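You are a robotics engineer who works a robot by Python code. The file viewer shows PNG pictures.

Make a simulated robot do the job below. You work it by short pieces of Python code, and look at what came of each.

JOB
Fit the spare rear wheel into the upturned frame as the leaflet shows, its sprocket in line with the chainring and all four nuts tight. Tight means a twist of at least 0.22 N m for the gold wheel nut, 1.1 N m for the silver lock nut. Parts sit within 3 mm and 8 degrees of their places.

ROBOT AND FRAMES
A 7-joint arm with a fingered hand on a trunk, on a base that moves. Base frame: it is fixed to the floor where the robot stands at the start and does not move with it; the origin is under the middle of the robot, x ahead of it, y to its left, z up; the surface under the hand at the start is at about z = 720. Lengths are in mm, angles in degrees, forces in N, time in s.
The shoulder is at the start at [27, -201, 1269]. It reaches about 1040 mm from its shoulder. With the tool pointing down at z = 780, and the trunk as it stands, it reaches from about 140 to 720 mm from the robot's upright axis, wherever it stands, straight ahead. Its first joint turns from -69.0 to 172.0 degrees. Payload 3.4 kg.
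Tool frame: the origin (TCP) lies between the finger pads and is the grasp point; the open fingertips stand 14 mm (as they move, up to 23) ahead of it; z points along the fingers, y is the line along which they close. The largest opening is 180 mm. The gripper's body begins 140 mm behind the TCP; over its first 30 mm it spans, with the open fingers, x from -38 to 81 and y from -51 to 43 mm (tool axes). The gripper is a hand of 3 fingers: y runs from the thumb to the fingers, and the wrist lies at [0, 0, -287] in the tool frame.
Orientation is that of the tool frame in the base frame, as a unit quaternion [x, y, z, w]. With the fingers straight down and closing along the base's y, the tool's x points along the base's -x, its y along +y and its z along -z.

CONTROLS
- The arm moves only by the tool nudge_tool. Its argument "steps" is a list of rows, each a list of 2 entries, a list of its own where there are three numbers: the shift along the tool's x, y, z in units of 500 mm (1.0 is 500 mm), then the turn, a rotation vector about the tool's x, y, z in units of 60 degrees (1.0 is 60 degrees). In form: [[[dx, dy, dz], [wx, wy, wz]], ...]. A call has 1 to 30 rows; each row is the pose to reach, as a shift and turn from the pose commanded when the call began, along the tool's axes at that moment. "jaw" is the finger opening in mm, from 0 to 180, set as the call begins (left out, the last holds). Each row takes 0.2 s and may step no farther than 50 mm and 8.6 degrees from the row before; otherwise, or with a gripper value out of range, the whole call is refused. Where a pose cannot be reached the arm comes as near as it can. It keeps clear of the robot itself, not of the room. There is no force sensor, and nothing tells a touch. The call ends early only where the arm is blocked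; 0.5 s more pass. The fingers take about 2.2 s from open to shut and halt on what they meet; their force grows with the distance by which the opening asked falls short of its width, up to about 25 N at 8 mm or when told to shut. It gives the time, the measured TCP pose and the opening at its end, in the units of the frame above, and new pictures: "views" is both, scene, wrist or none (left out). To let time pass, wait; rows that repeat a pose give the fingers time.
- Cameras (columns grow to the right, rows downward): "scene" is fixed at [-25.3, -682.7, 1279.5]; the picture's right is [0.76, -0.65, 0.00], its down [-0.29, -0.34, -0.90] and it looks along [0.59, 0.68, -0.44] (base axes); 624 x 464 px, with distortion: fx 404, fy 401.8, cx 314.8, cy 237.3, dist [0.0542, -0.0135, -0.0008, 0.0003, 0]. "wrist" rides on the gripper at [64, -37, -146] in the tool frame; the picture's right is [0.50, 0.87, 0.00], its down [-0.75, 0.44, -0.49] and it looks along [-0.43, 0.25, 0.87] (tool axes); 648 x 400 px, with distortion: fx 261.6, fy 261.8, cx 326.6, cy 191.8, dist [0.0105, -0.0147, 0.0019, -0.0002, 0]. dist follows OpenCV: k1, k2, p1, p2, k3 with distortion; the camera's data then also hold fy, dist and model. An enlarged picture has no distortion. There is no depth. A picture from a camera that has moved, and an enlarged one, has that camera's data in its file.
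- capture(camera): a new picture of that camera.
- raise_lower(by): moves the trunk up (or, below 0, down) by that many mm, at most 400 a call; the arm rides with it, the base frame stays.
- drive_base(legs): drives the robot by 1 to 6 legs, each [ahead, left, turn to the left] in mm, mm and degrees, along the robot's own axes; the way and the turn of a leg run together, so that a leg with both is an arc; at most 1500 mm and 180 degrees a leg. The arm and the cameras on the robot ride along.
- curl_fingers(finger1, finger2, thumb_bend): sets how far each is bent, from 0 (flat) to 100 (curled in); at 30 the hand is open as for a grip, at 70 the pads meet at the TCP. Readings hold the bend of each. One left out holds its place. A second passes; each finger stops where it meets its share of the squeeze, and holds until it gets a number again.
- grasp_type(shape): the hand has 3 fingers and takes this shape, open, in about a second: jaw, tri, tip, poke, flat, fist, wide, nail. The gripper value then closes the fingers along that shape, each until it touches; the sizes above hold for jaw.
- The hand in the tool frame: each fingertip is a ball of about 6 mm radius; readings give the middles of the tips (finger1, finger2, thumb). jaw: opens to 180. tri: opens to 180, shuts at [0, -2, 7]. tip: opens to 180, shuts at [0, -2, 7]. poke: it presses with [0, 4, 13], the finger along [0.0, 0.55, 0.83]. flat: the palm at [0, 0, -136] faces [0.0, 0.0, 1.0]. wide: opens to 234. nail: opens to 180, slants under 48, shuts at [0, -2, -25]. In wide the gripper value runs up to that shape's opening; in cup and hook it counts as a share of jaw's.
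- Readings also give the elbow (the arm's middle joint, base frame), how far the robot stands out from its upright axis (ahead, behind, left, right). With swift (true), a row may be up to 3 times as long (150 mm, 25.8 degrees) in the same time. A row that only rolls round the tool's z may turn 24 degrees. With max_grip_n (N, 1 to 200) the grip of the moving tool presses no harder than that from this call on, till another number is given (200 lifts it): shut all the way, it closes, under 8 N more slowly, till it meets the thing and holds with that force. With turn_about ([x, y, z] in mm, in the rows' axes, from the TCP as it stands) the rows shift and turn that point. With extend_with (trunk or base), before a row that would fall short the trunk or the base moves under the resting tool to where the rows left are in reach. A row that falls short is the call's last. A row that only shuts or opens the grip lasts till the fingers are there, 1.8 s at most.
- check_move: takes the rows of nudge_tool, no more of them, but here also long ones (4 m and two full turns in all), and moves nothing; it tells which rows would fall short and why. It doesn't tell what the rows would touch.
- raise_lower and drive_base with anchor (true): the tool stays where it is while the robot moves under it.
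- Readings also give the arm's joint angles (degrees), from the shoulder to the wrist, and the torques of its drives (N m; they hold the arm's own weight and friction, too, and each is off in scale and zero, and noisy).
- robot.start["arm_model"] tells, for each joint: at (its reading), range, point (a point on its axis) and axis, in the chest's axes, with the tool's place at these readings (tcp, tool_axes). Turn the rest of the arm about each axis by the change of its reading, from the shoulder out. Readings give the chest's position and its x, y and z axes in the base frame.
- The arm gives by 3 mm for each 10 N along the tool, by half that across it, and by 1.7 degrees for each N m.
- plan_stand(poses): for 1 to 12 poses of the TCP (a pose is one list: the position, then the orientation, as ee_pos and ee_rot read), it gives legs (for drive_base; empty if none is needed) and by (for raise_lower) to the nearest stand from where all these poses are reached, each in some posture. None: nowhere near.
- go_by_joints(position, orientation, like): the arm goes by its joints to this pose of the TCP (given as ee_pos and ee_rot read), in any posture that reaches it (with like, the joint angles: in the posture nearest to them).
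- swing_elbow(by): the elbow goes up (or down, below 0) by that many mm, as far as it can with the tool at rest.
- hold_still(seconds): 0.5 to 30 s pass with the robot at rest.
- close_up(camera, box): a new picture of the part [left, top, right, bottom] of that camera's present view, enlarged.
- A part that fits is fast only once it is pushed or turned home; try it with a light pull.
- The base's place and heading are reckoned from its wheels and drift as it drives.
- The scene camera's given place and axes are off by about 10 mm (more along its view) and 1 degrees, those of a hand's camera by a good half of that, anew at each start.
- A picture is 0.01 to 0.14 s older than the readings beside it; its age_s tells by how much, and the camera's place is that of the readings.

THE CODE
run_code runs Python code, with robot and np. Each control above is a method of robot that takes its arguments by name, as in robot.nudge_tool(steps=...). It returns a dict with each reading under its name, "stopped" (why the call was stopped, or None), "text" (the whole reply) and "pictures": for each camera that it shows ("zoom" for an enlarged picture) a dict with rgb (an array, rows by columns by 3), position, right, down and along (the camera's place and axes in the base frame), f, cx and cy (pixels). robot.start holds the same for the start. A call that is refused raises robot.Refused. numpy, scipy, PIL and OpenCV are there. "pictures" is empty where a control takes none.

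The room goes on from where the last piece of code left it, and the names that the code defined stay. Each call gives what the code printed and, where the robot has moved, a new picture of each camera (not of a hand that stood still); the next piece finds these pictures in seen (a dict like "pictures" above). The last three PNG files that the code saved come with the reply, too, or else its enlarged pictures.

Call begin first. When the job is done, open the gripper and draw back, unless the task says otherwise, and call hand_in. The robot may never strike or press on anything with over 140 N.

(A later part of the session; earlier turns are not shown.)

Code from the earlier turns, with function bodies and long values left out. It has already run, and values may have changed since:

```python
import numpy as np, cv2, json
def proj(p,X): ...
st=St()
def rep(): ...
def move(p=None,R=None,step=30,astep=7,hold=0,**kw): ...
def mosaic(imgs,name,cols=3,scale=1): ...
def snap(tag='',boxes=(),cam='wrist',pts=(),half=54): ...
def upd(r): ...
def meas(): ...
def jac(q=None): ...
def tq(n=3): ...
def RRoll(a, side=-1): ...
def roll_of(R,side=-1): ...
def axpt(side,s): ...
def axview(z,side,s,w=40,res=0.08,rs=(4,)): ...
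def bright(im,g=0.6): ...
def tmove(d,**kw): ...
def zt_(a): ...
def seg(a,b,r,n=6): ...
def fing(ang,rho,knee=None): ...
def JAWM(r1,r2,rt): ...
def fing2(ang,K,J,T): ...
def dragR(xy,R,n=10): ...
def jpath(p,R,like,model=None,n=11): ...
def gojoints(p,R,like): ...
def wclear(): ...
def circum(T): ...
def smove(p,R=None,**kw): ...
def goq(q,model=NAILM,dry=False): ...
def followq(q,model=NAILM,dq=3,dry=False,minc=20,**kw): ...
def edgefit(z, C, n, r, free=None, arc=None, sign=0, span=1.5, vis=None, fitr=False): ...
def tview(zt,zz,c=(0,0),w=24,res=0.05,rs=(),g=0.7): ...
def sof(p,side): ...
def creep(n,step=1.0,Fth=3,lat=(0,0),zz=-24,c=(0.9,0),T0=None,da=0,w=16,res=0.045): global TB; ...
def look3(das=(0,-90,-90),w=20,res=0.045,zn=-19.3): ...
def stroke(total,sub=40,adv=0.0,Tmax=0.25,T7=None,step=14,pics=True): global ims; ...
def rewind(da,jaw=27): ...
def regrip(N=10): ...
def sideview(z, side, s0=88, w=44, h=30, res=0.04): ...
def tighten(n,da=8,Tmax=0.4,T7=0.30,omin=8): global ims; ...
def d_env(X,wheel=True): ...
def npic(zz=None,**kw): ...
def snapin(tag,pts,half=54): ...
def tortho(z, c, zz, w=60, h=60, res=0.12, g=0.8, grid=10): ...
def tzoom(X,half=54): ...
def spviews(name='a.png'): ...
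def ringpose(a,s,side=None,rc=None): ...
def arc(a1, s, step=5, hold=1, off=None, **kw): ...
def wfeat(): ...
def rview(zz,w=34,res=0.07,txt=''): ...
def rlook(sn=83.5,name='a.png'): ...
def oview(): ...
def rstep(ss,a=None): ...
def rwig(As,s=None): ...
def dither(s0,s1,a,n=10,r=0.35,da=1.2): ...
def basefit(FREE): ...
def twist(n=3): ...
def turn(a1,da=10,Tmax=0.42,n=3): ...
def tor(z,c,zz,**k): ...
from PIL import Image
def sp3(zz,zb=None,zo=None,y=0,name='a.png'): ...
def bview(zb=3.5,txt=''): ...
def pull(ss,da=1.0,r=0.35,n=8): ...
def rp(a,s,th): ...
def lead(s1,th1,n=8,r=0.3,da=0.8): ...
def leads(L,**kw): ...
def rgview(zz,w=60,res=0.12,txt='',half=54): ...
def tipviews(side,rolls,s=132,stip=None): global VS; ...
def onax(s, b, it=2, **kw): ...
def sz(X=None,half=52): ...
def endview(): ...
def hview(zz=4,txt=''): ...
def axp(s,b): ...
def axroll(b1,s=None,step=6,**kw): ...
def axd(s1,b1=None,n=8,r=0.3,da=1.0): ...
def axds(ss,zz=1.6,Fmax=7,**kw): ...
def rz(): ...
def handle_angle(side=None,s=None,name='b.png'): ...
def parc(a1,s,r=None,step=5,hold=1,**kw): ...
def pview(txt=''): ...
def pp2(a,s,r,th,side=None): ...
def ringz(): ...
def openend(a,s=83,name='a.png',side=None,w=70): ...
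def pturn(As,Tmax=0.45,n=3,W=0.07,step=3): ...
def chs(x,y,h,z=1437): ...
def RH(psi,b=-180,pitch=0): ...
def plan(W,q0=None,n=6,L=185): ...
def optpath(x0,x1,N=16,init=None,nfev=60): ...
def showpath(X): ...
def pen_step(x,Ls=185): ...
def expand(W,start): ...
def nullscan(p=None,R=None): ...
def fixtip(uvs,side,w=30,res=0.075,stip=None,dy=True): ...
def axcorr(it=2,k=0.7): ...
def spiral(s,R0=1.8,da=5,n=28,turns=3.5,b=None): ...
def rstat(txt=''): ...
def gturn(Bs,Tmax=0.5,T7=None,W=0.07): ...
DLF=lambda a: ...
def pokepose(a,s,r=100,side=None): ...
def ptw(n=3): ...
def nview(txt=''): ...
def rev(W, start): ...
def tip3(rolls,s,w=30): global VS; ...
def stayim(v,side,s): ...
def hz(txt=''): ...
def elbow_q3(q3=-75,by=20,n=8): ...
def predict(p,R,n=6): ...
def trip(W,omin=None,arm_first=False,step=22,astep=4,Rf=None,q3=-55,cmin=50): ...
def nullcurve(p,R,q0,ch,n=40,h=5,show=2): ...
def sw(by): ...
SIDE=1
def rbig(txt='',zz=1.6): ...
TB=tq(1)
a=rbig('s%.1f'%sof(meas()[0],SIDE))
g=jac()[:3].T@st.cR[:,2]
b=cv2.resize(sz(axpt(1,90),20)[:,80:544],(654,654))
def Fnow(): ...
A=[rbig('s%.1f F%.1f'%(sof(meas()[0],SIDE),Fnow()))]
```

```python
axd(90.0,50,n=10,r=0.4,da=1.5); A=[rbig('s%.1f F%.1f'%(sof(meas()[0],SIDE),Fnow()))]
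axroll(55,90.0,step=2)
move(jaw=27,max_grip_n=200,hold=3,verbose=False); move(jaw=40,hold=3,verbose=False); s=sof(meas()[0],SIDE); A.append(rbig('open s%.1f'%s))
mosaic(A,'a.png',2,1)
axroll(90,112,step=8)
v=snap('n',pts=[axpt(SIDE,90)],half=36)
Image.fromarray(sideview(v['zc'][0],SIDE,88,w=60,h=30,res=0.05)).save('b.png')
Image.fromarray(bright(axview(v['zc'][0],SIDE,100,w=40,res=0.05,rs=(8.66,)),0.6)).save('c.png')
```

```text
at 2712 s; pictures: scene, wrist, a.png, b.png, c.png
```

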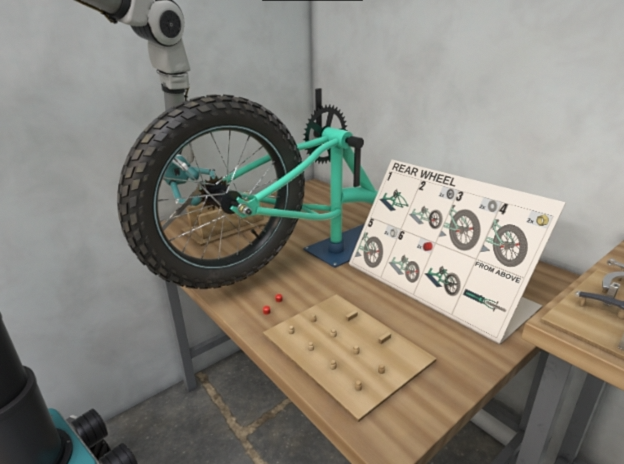

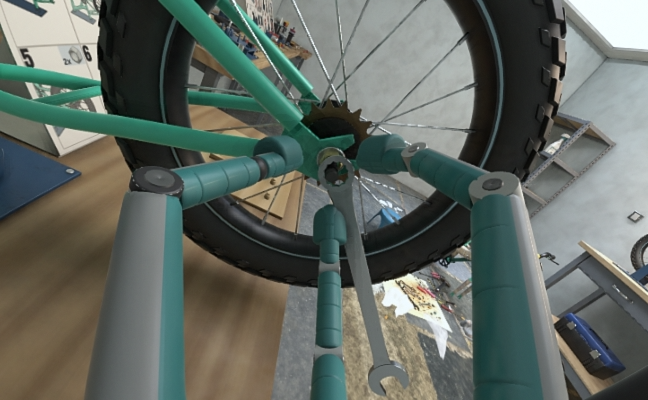

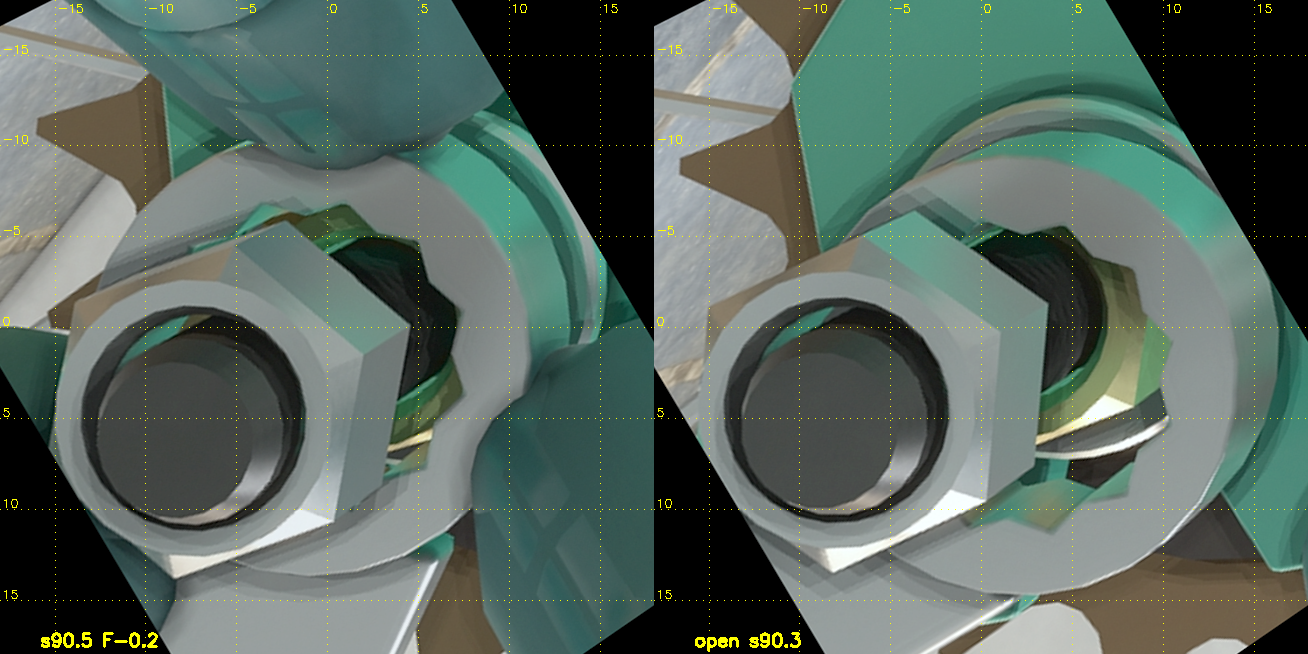

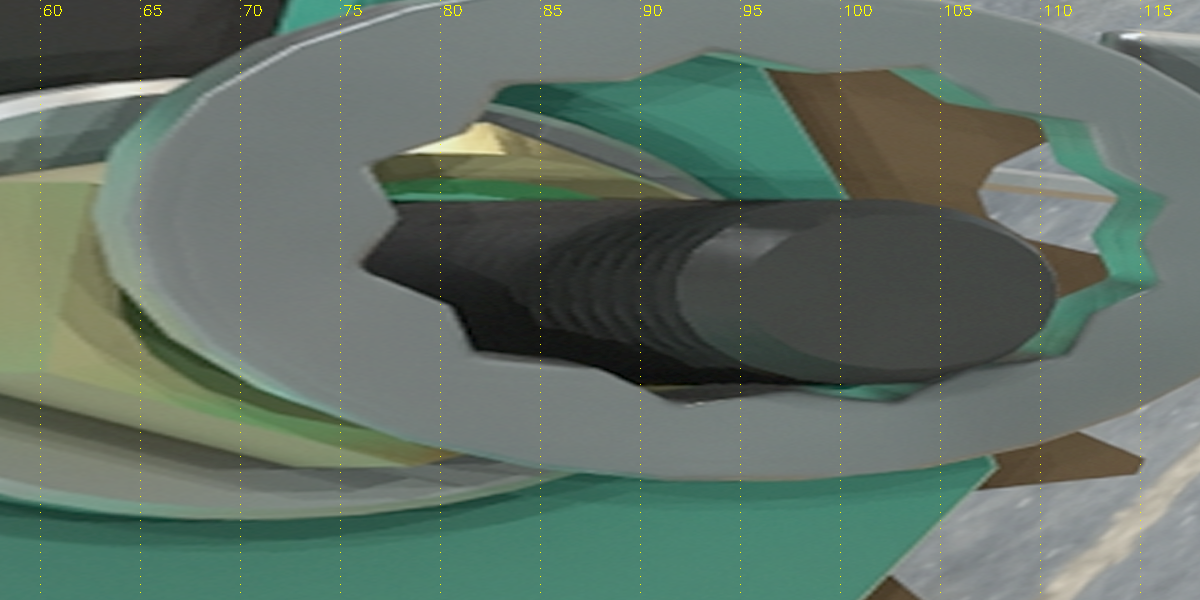

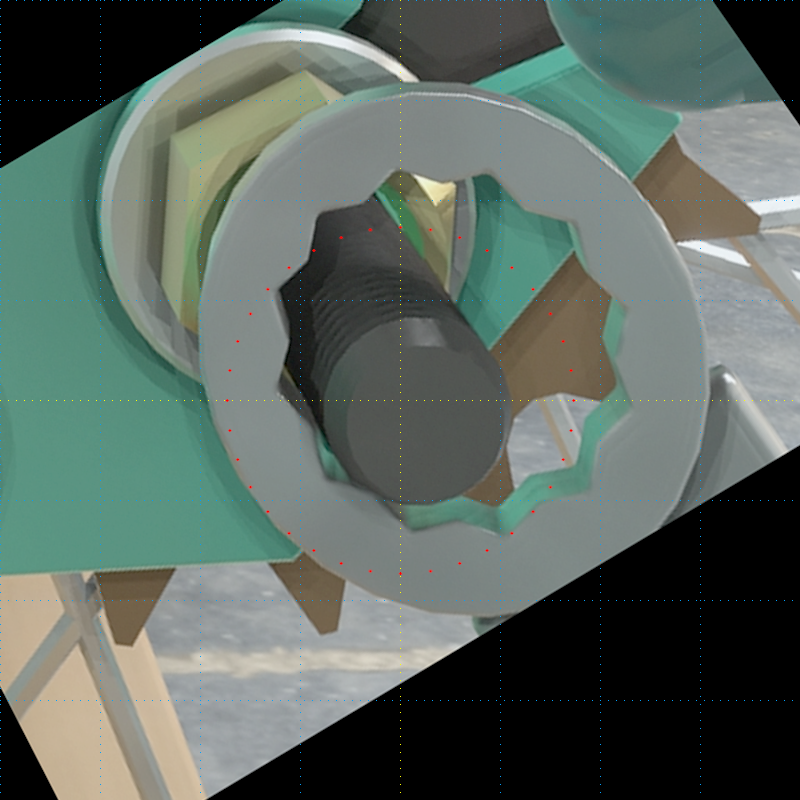

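```python
print(st.r['fingertips'],st.r['opening'],sof(meas()[0],SIDE))
z=robot.close_up(camera='wrist',box=[270,110,410,250])['pictures']['zoom']
mosaic([tortho(z,(0,5),3,70,70,0.1,0.7,5),cv2.resize(tortho(robot.close_up(camera='wrist',box=[270,120,450,400])['pictures']['zoom'],(-60,60),5,200,200,0.3,0.7,20),(700,700))],'a.png',2,1)
Image.fromarray(cv2.resize(sz(axpt(1,100)+[-40,0,-20],50),None,fx=1.5,fy=1.5)).save('b.png')
Image.fromarray(cv2.resize(sz(np.array([360,200,730.]),70),None,fx=1.5,fy=1.5)).save('c.png')
```

```text
[[22.9, 12.4, 7.2], [-22.9, 13.7, 6.5], [0.6, -25.8, 6.9]] 41.0 112.74889515226327
at 2713 s; pictures: a.png, b.png, c.png
```

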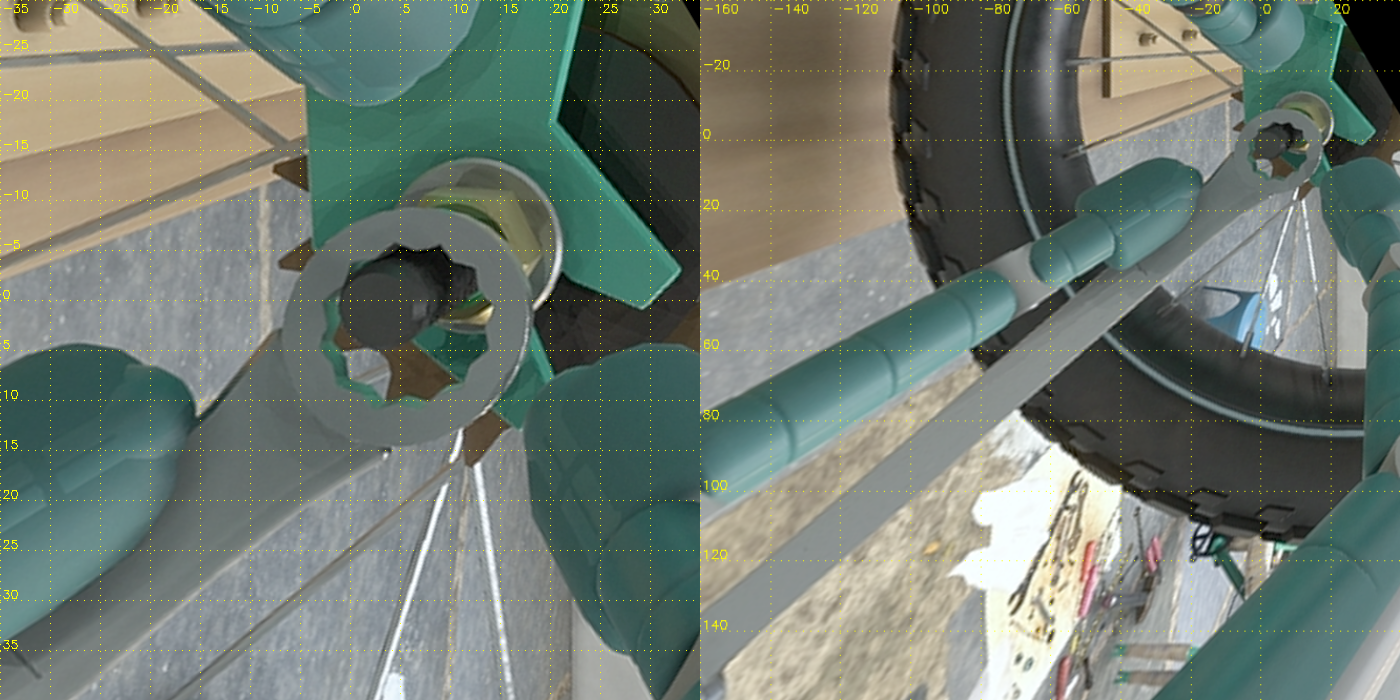

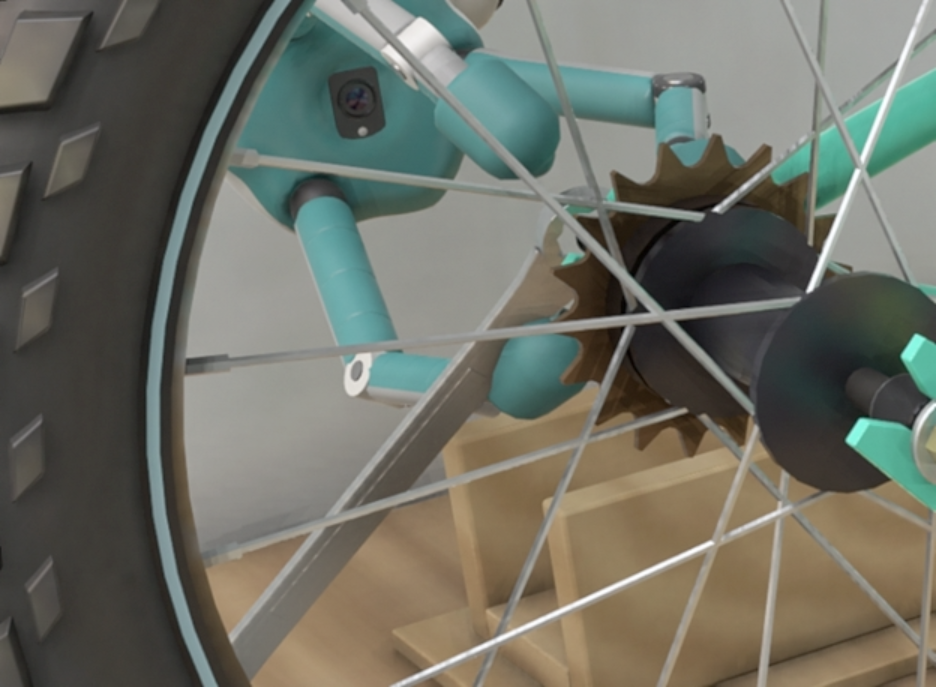

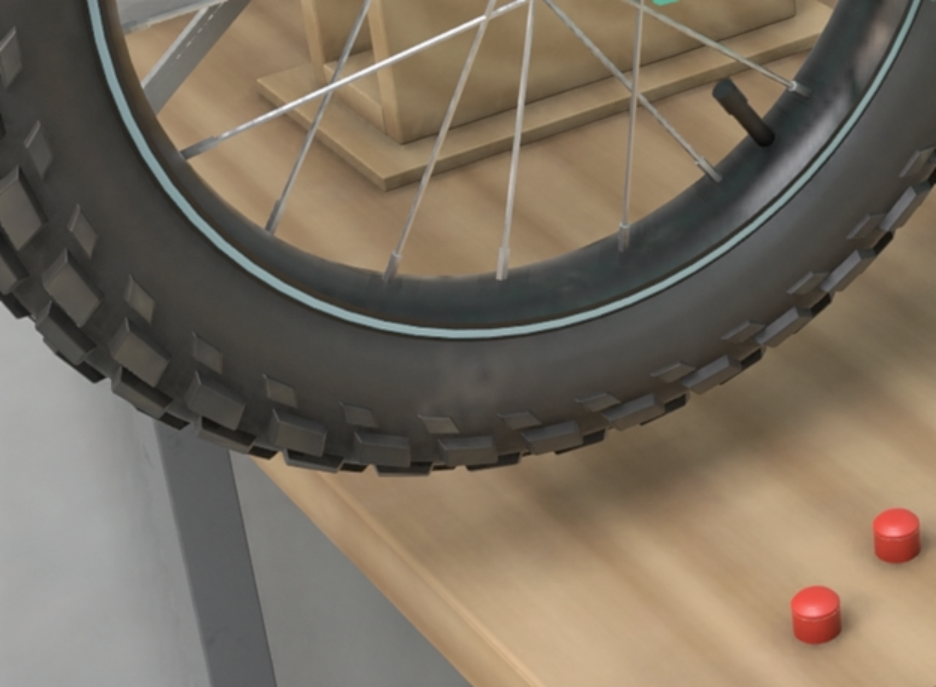

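```python
tmove([1.5,1.0,3.0],step=2,jaw=0,max_grip_n=9,hold=7,verbose=False)
print(st.r['fingertips'],st.r['opening'],sof(meas()[0],SIDE))
z=robot.close_up(camera='wrist',box=[270,110,410,250])['pictures']['zoom']
mosaic([tortho(z,(0,5),1.6,70,70,0.1,0.7,5),cv2.resize(tortho(robot.close_up(camera='wrist',box=[270,120,450,400])['pictures']['zoom'],(-60,60),5,200,200,0.3,0.7,20),(700,700))],'a.png',2,1)
```

```text
[[19.5, 9.6, 7.2], [-15.3, 1.3, 9.3], [0.2, -15.1, 7.1]] 16.7 110.04481082571444
at 2715 s; pictures: scene, wrist, a.png
```

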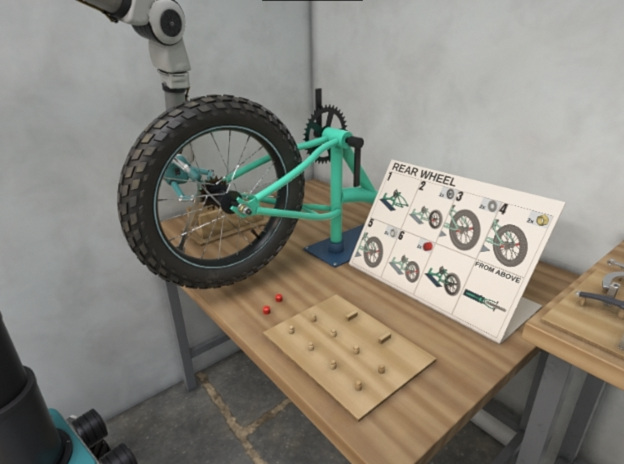

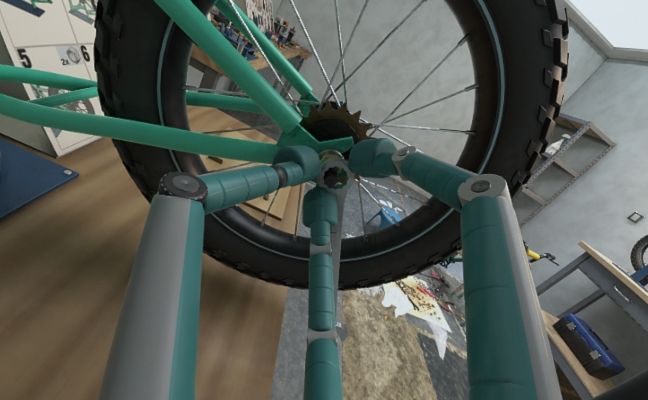

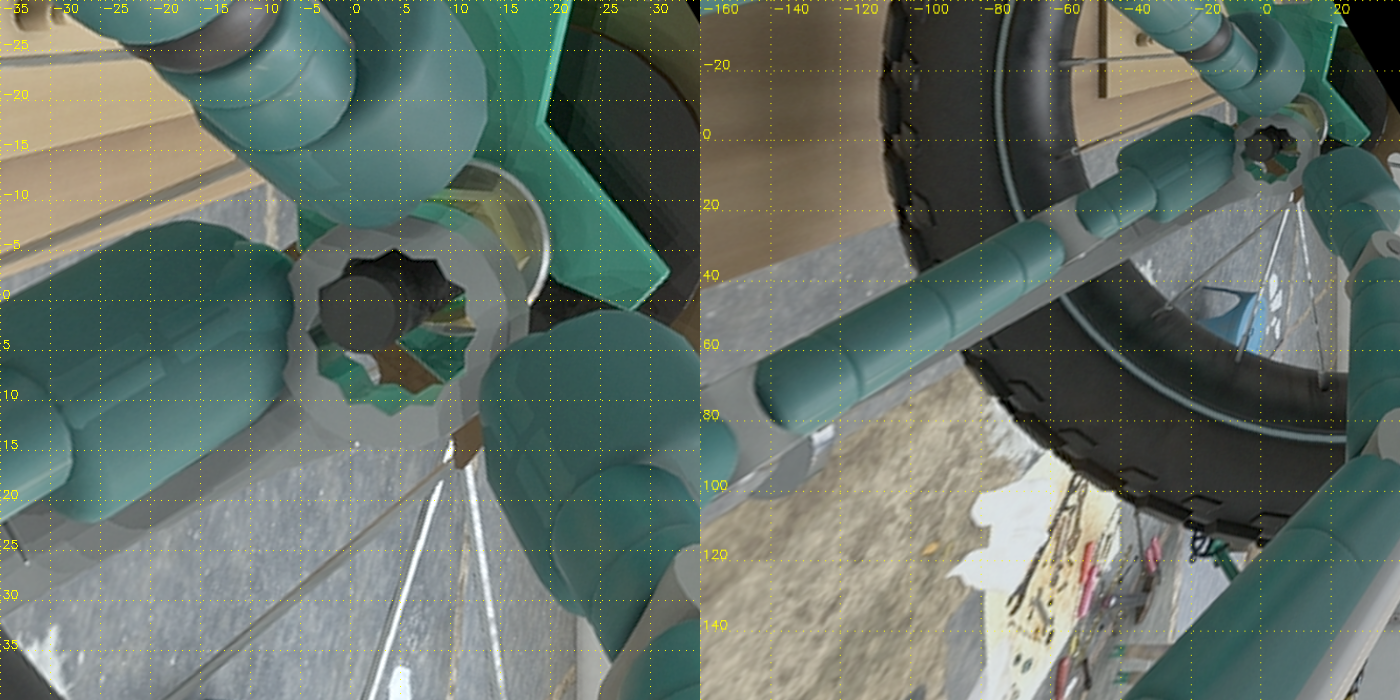

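```python
TB=tq(2); A=[]
for i in range(5):
    tmove([0,0,2.5],hold=1,verbose=False); F=Fnow(); s=sof(meas()[0],SIDE); print(round(s,1),round(F,1),st.r['fingertips'],st.r['opening'])
    A.append(rgview(1.6,50,0.11,'s%.1f F%.1f'%(s,F),50))
    if F>3.5: break
mosaic(A,'a.png',3,1)
Image.fromarray(cv2.resize(sz(axpt(1,100)+[-30,0,-70],75),None,fx=1.5,fy=1.5)).save('b.png')
```

```text
109.2 2.8 [[13.1, 8.0, 7.3], [-12.0, -2.9, 7.1], [0.4, -10.5, 5.4]] 16.1
105.6 3.6 [[13.6, 6.6, 5.8], [-12.0, -2.9, 7.1], [0.7, -9.7, 4.8]] 15.8
at 2717 s; pictures: scene, wrist, a.png, b.png
```

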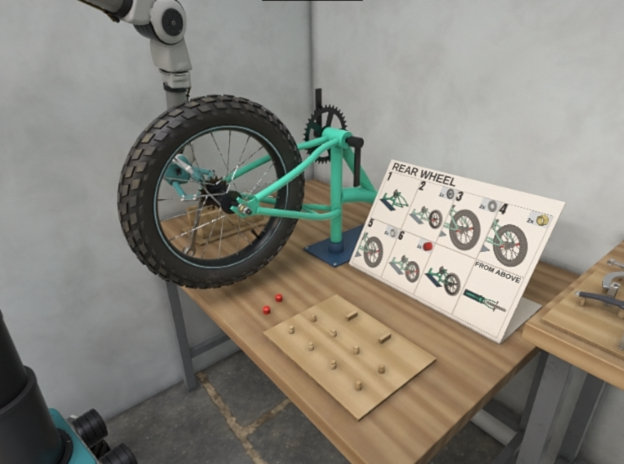

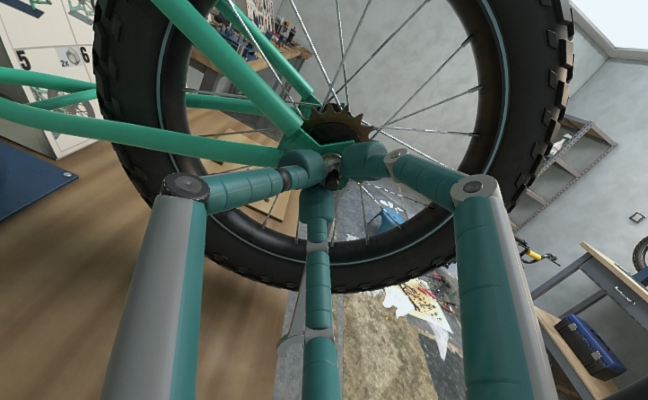

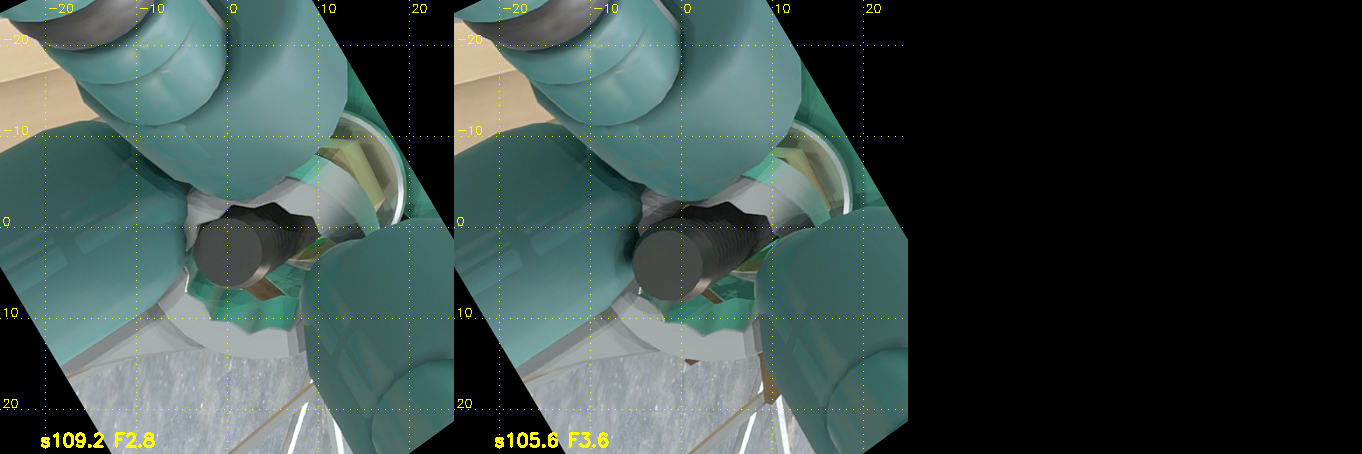

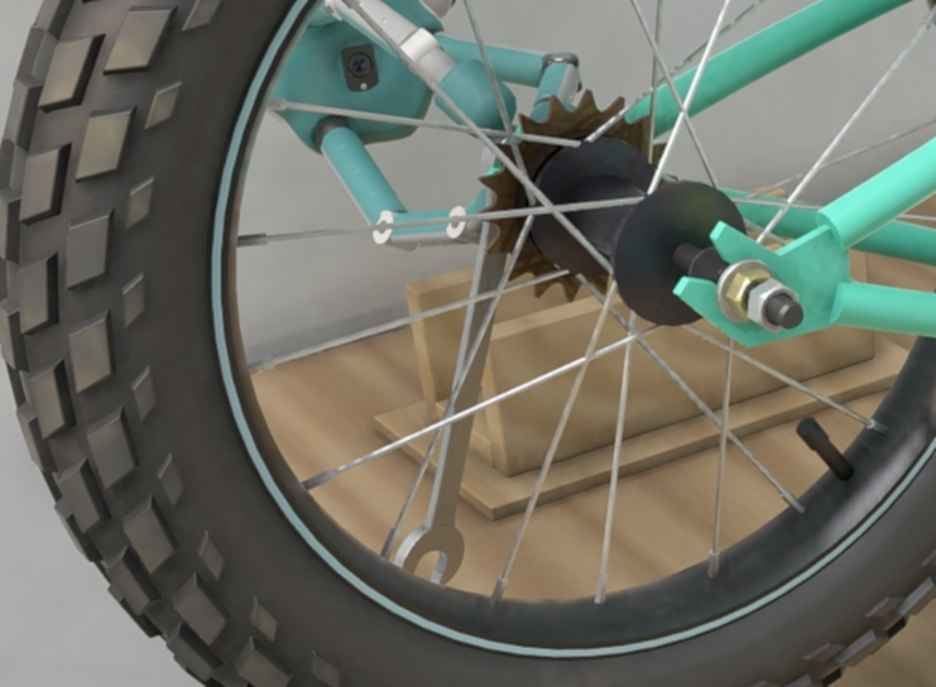

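```python
move(jaw=15,max_grip_n=9,hold=5,verbose=False); print(st.r['fingertips'],st.r['opening'])
TB=tq(2); A=[rgview(8,50,0.11,'open15',50)]
for i in range(2):
    tmove([0,0,2],hold=1,verbose=False); F=Fnow(); s=sof(meas()[0],SIDE); print(round(s,1),round(F,1),st.r['fingertips'],st.r['opening'])
    A.append(rgview(8,50,0.11,'s%.1f F%.1f'%(s,F),50))
    if F>2.5: break
upd(robot.hold_still(seconds=3)); mosaic(A,'a.png',3,1)
Image.fromarray(cv2.resize(sz(axpt(1,100)+[-30,0,-70],75),None,fx=1.5,fy=1.5)).save('b.png')
```

```text
[[13.4, 6.0, 4.6], [-14.7, -4.4, 7.4], [-0.1, -8.9, 6.7]] 14.8
102.5 0.9 [[14.1, 6.9, 5.2], [-13.2, -4.8, 7.2], [-0.1, -8.9, 6.1]] 14.2
101.0 1.6 [[14.1, 6.9, 5.2], [-12.8, -2.6, 6.4], [-0.2, -9.0, 4.2]] 15.0
at 2724 s; pictures: scene, wrist, a.png, b.png
```

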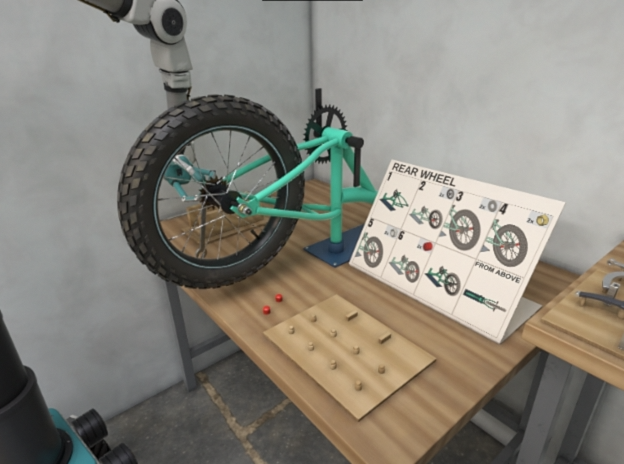

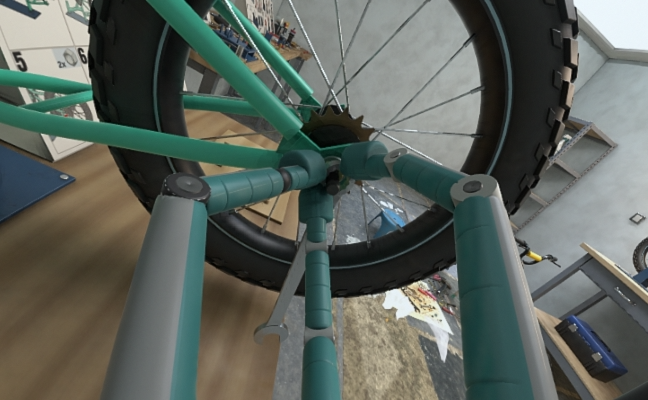

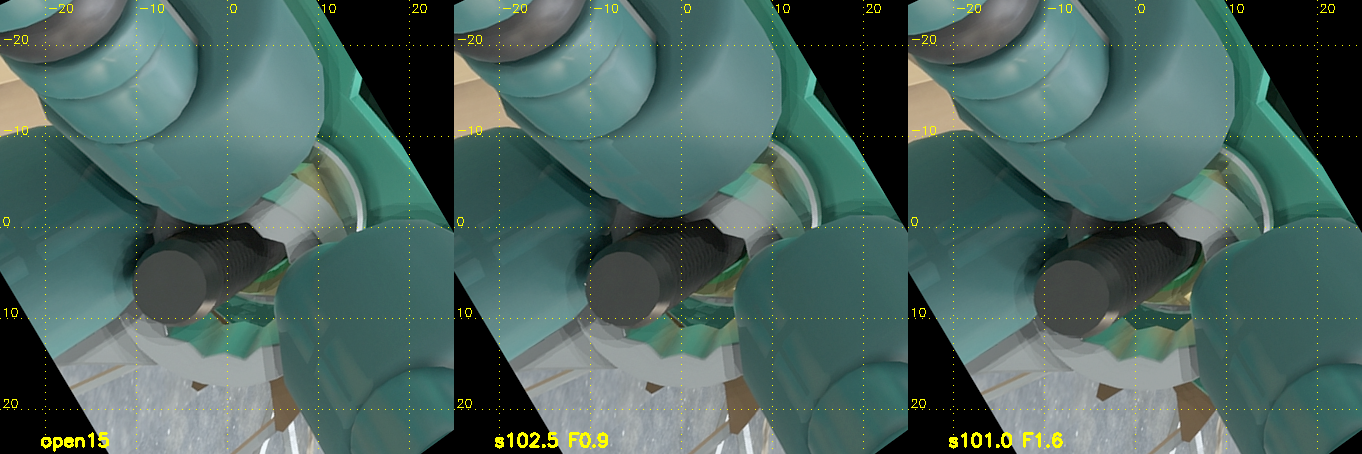

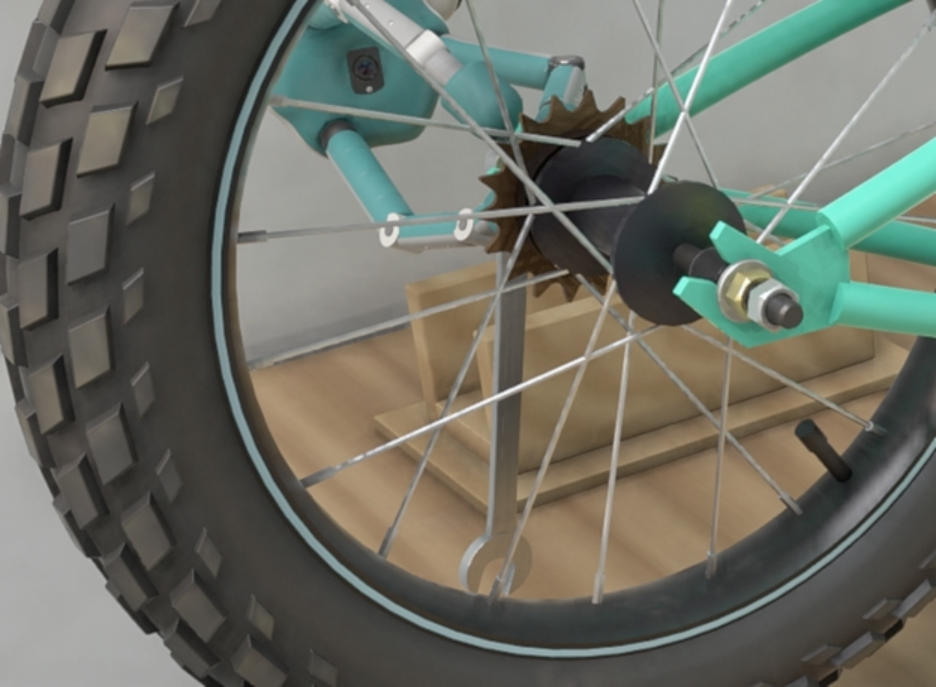

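```python
import inspect
v=snap()
print(type(v), v.keys() if isinstance(v,dict) else None)
from PIL import Image
w=robot.capture(camera='wrist')['pictures']['wrist']
Image.fromarray(w['rgb']).resize((1296,800),Image.LANCZOS).save('a.png')
s_=robot.capture(camera='scene')['pictures']['scene']
Image.fromarray(s_['rgb']).resize((1248,928),Image.LANCZOS).save('b.png')
```

```text
<class 'dict'> dict_keys(['tag', 'p', 'R', 'pic', 'q', 'cam', 'z', 'base', 'cp', 'cR', 'tips', 'tp', 'tR', 'c', 'zc'])
at 2724 s; pictures: a.png, b.png
```

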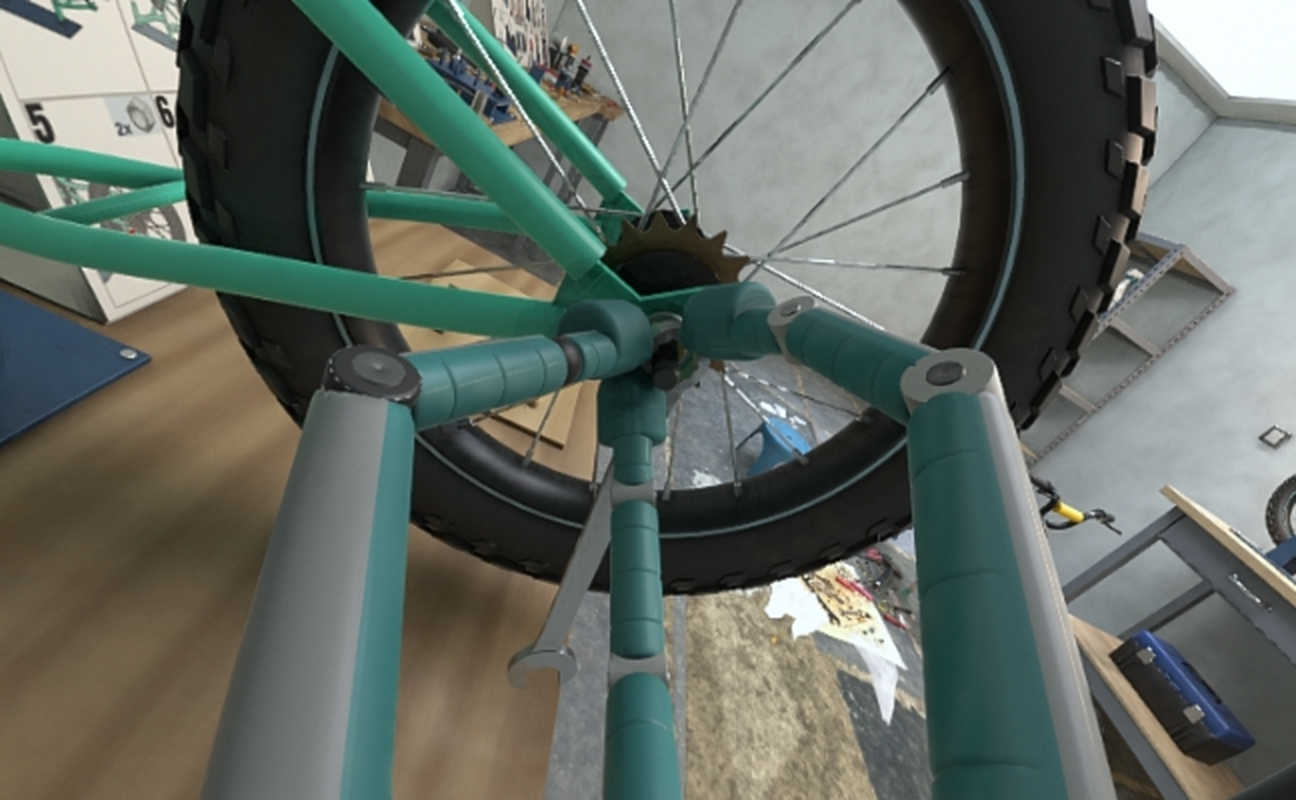

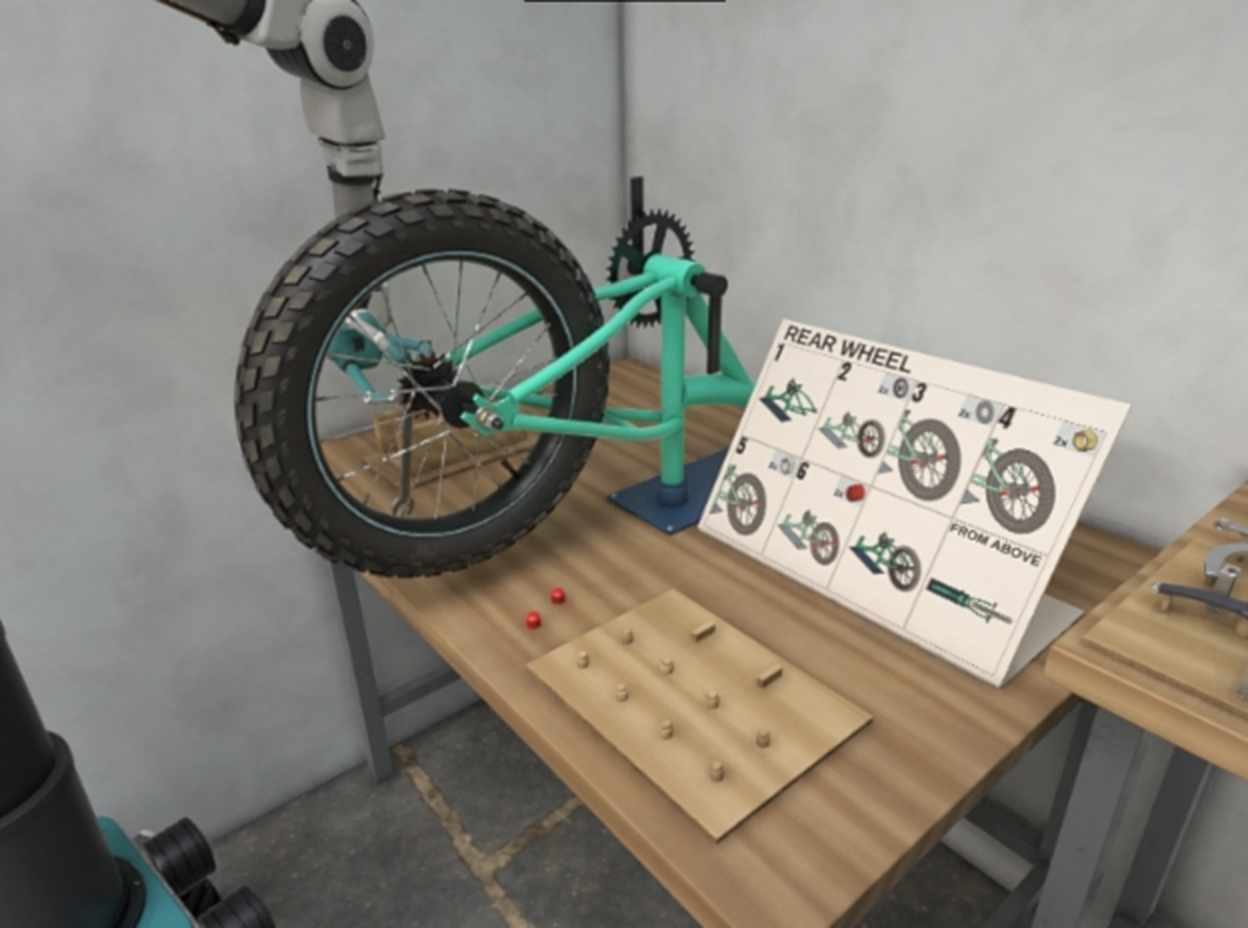

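```python
print(st.r['fingertips'], st.r['opening'], sof(st.p,1), roll_of(st.R,1))
mosaic([rz(), sz(axpt(1,85),26)],'a.png',2,1)
```

```text
[[13.7, 6.8, 5.8], [-11.6, -2.5, 7.0], [-0.2, -9.0, 4.2]] 15.1 100.53833315296804 89.88822901105479
at 2724 s; pictures: a.png
```

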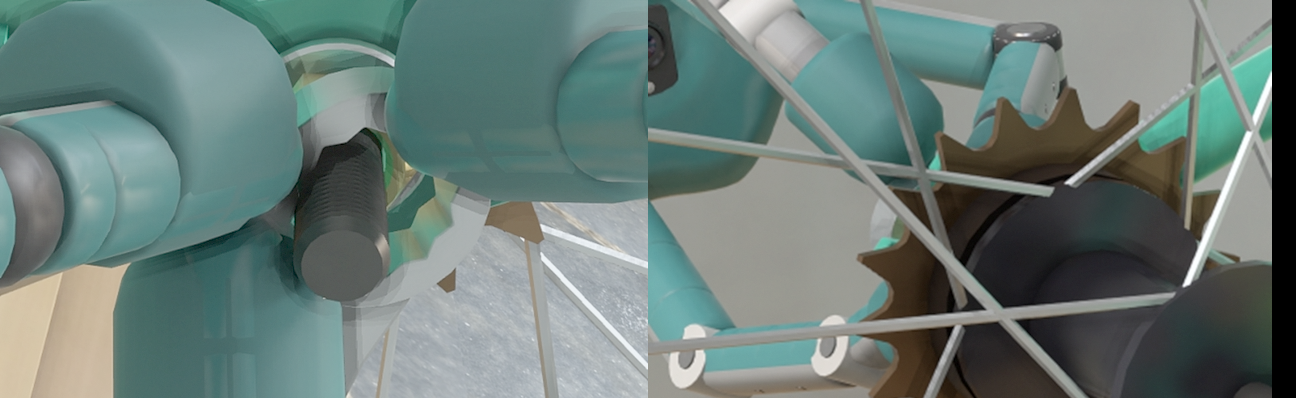

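```python
move(jaw=28,hold=4,verbose=False); a=rz(); print(st.r['fingertips'])
move(jaw=50,hold=4,verbose=False); b=rz(); print(st.r['fingertips'])
v=snap('r',pts=[axpt(1,88)],half=40)
c=sideview(v['zc'][0],1,88,44,40,0.07)
mosaic([a,b],'a.png',2,1); Image.fromarray(c).save('b.png')
```

```text
[[18.3, 10.0, 7.1], [-16.4, 13.1, 7.4], [0.1, -20.9, 7.2]]
[[26.4, 16.2, 6.9], [-27.6, 16.6, 6.4], [0.3, -31.0, 6.6]]
at 2728 s; pictures: scene, wrist, a.png, b.png
```

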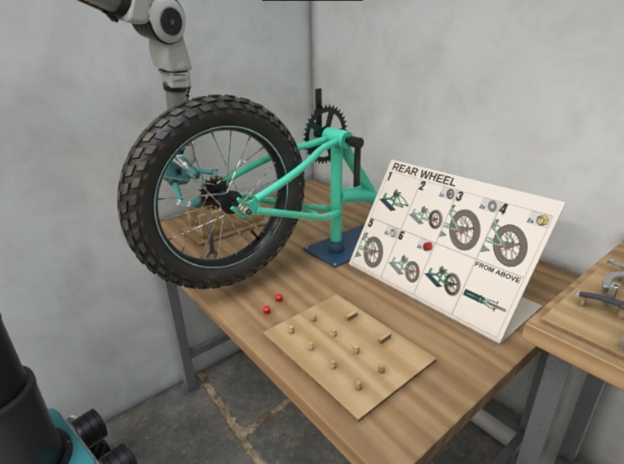

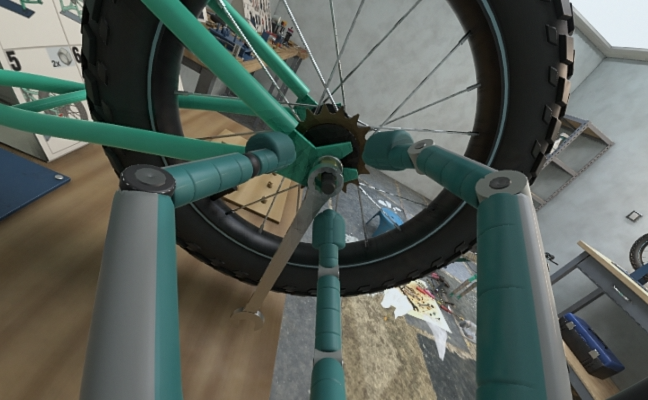

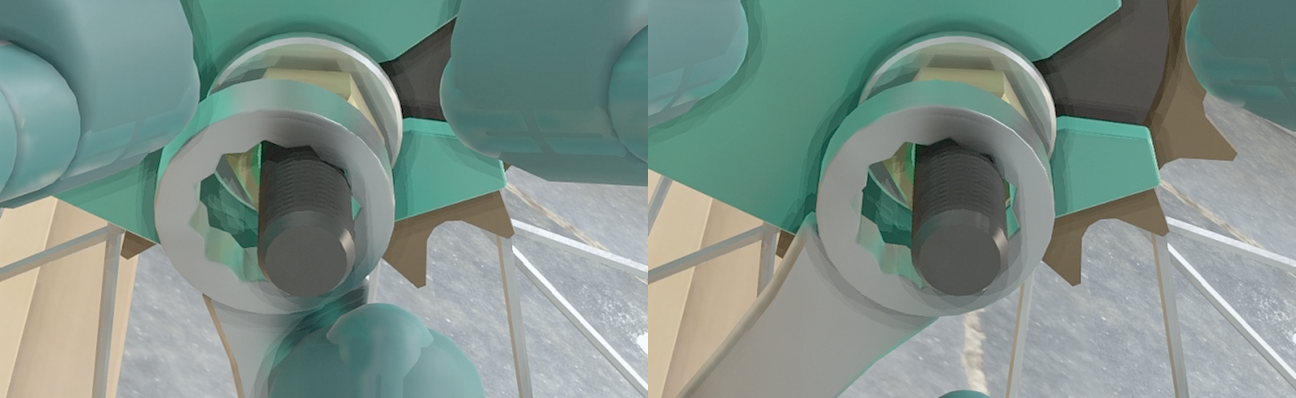

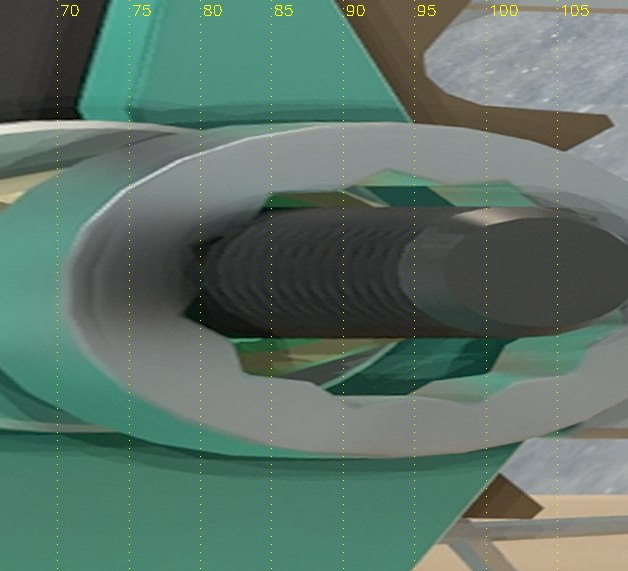

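```python
A=[]
for i in range(4):
    upd(robot.hold_still(seconds=1.3)); A.append(rz())
mosaic(A,'a.png',2,1)
handle_angle(s=87)
```

```text
at 2734 s; pictures: scene, wrist, a.png, b.png
```

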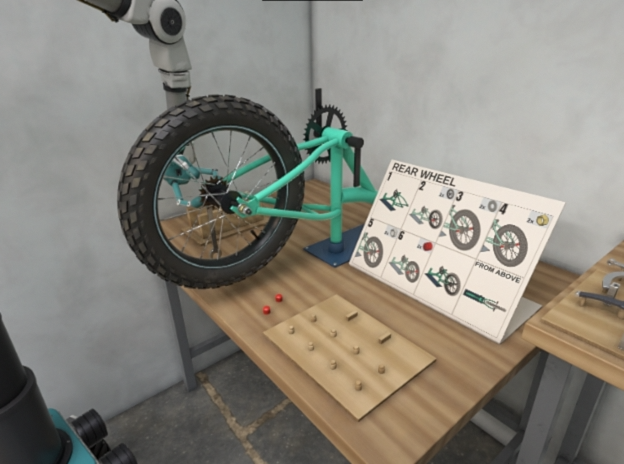

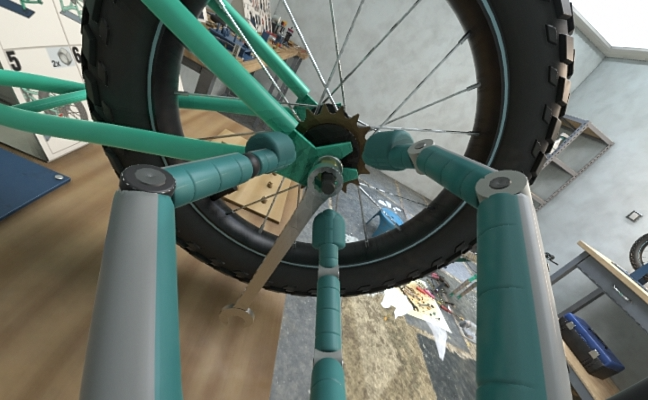

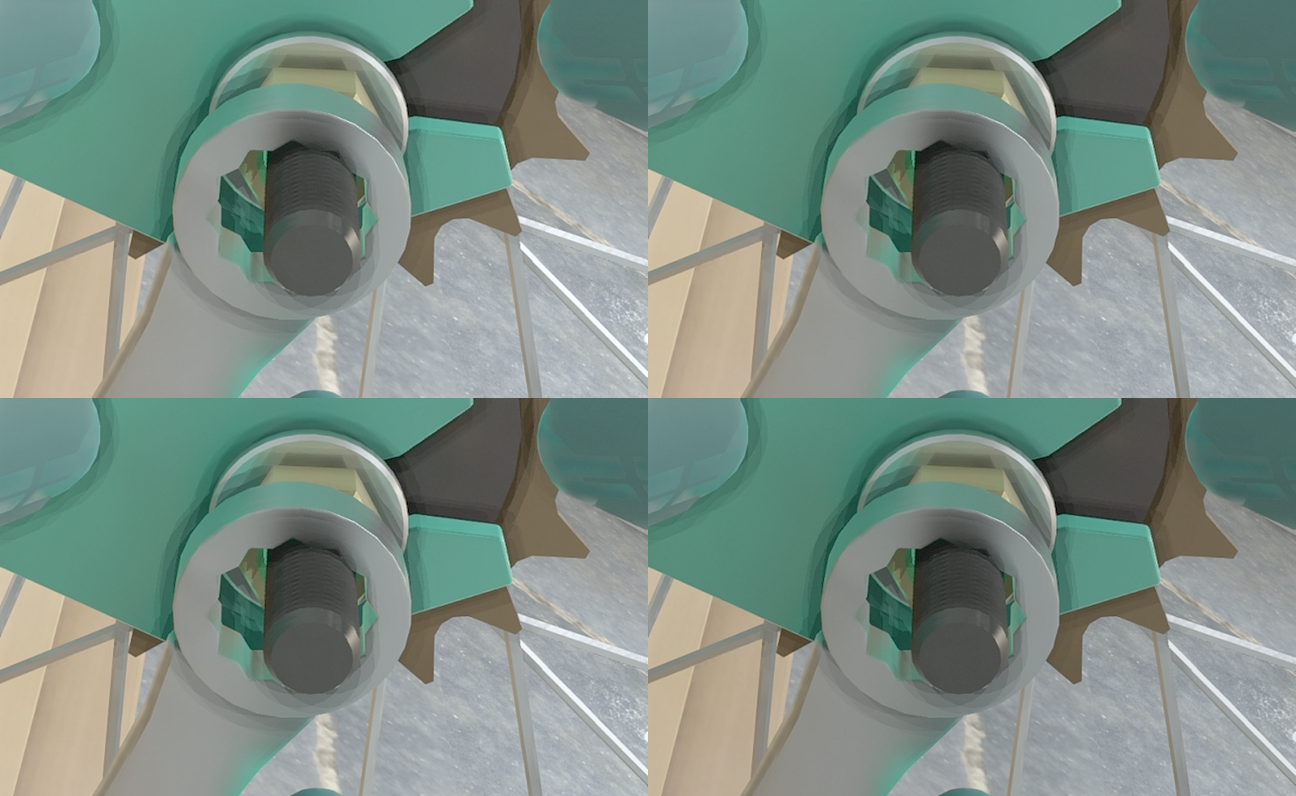

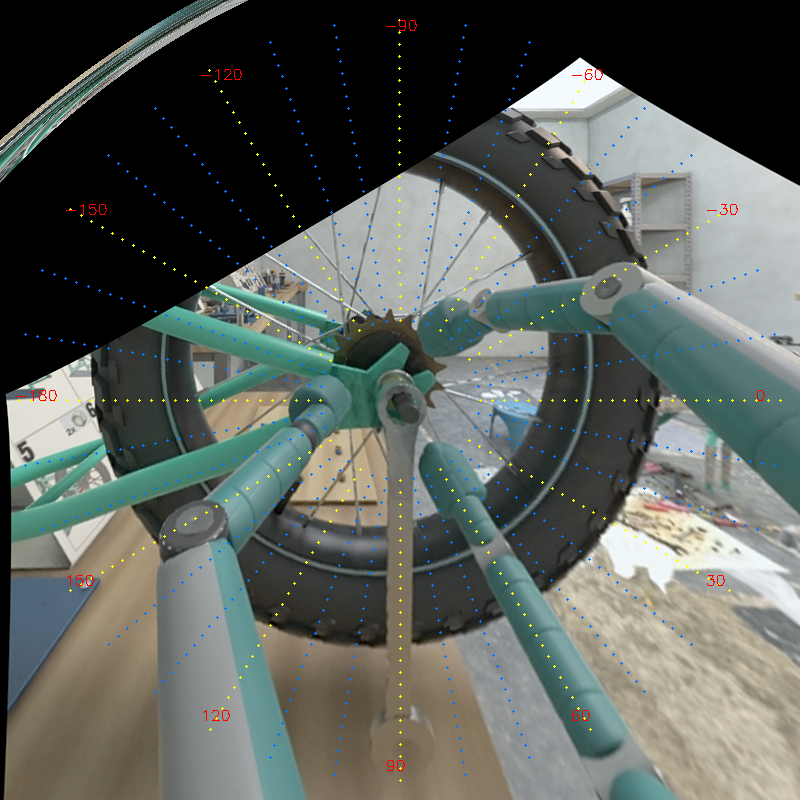

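```python
st.s=sof(st.cp-st.off,1); st.b=90
print(st.s)
axroll(90,150,step=8); rep()
R1=RRoll(90,1); print(R1.round(2))
v=snap('b')
print([np.round(proj(v['c'],X)) for X in ([356,180,719.5],[300,180,719.5],[356,260,719.5],[450,180,719.5])])
Image.fromarray(v['pic']['rgb']).resize((1296,800),Image.LANCZOS).save('a.png')
```

```text
100.00000000000001
t=2737 p [361.3 226.4 970.1] err [-2.8 -1.   1.4] werr [-0.17, 0.06, -0.4] open 49.5 q [  33.1   72.6 -108.7   70.   -74.6  106.1   89.6]
[[ 0. -1. -0.]
 [-0.  0. -1.]
 [ 1.  0.  0.]]
[array([224., 326.]), array([267., 339.]), array([196., 407.]), array([141., 300.])]
at 2737 s; pictures: scene, wrist, a.png
```

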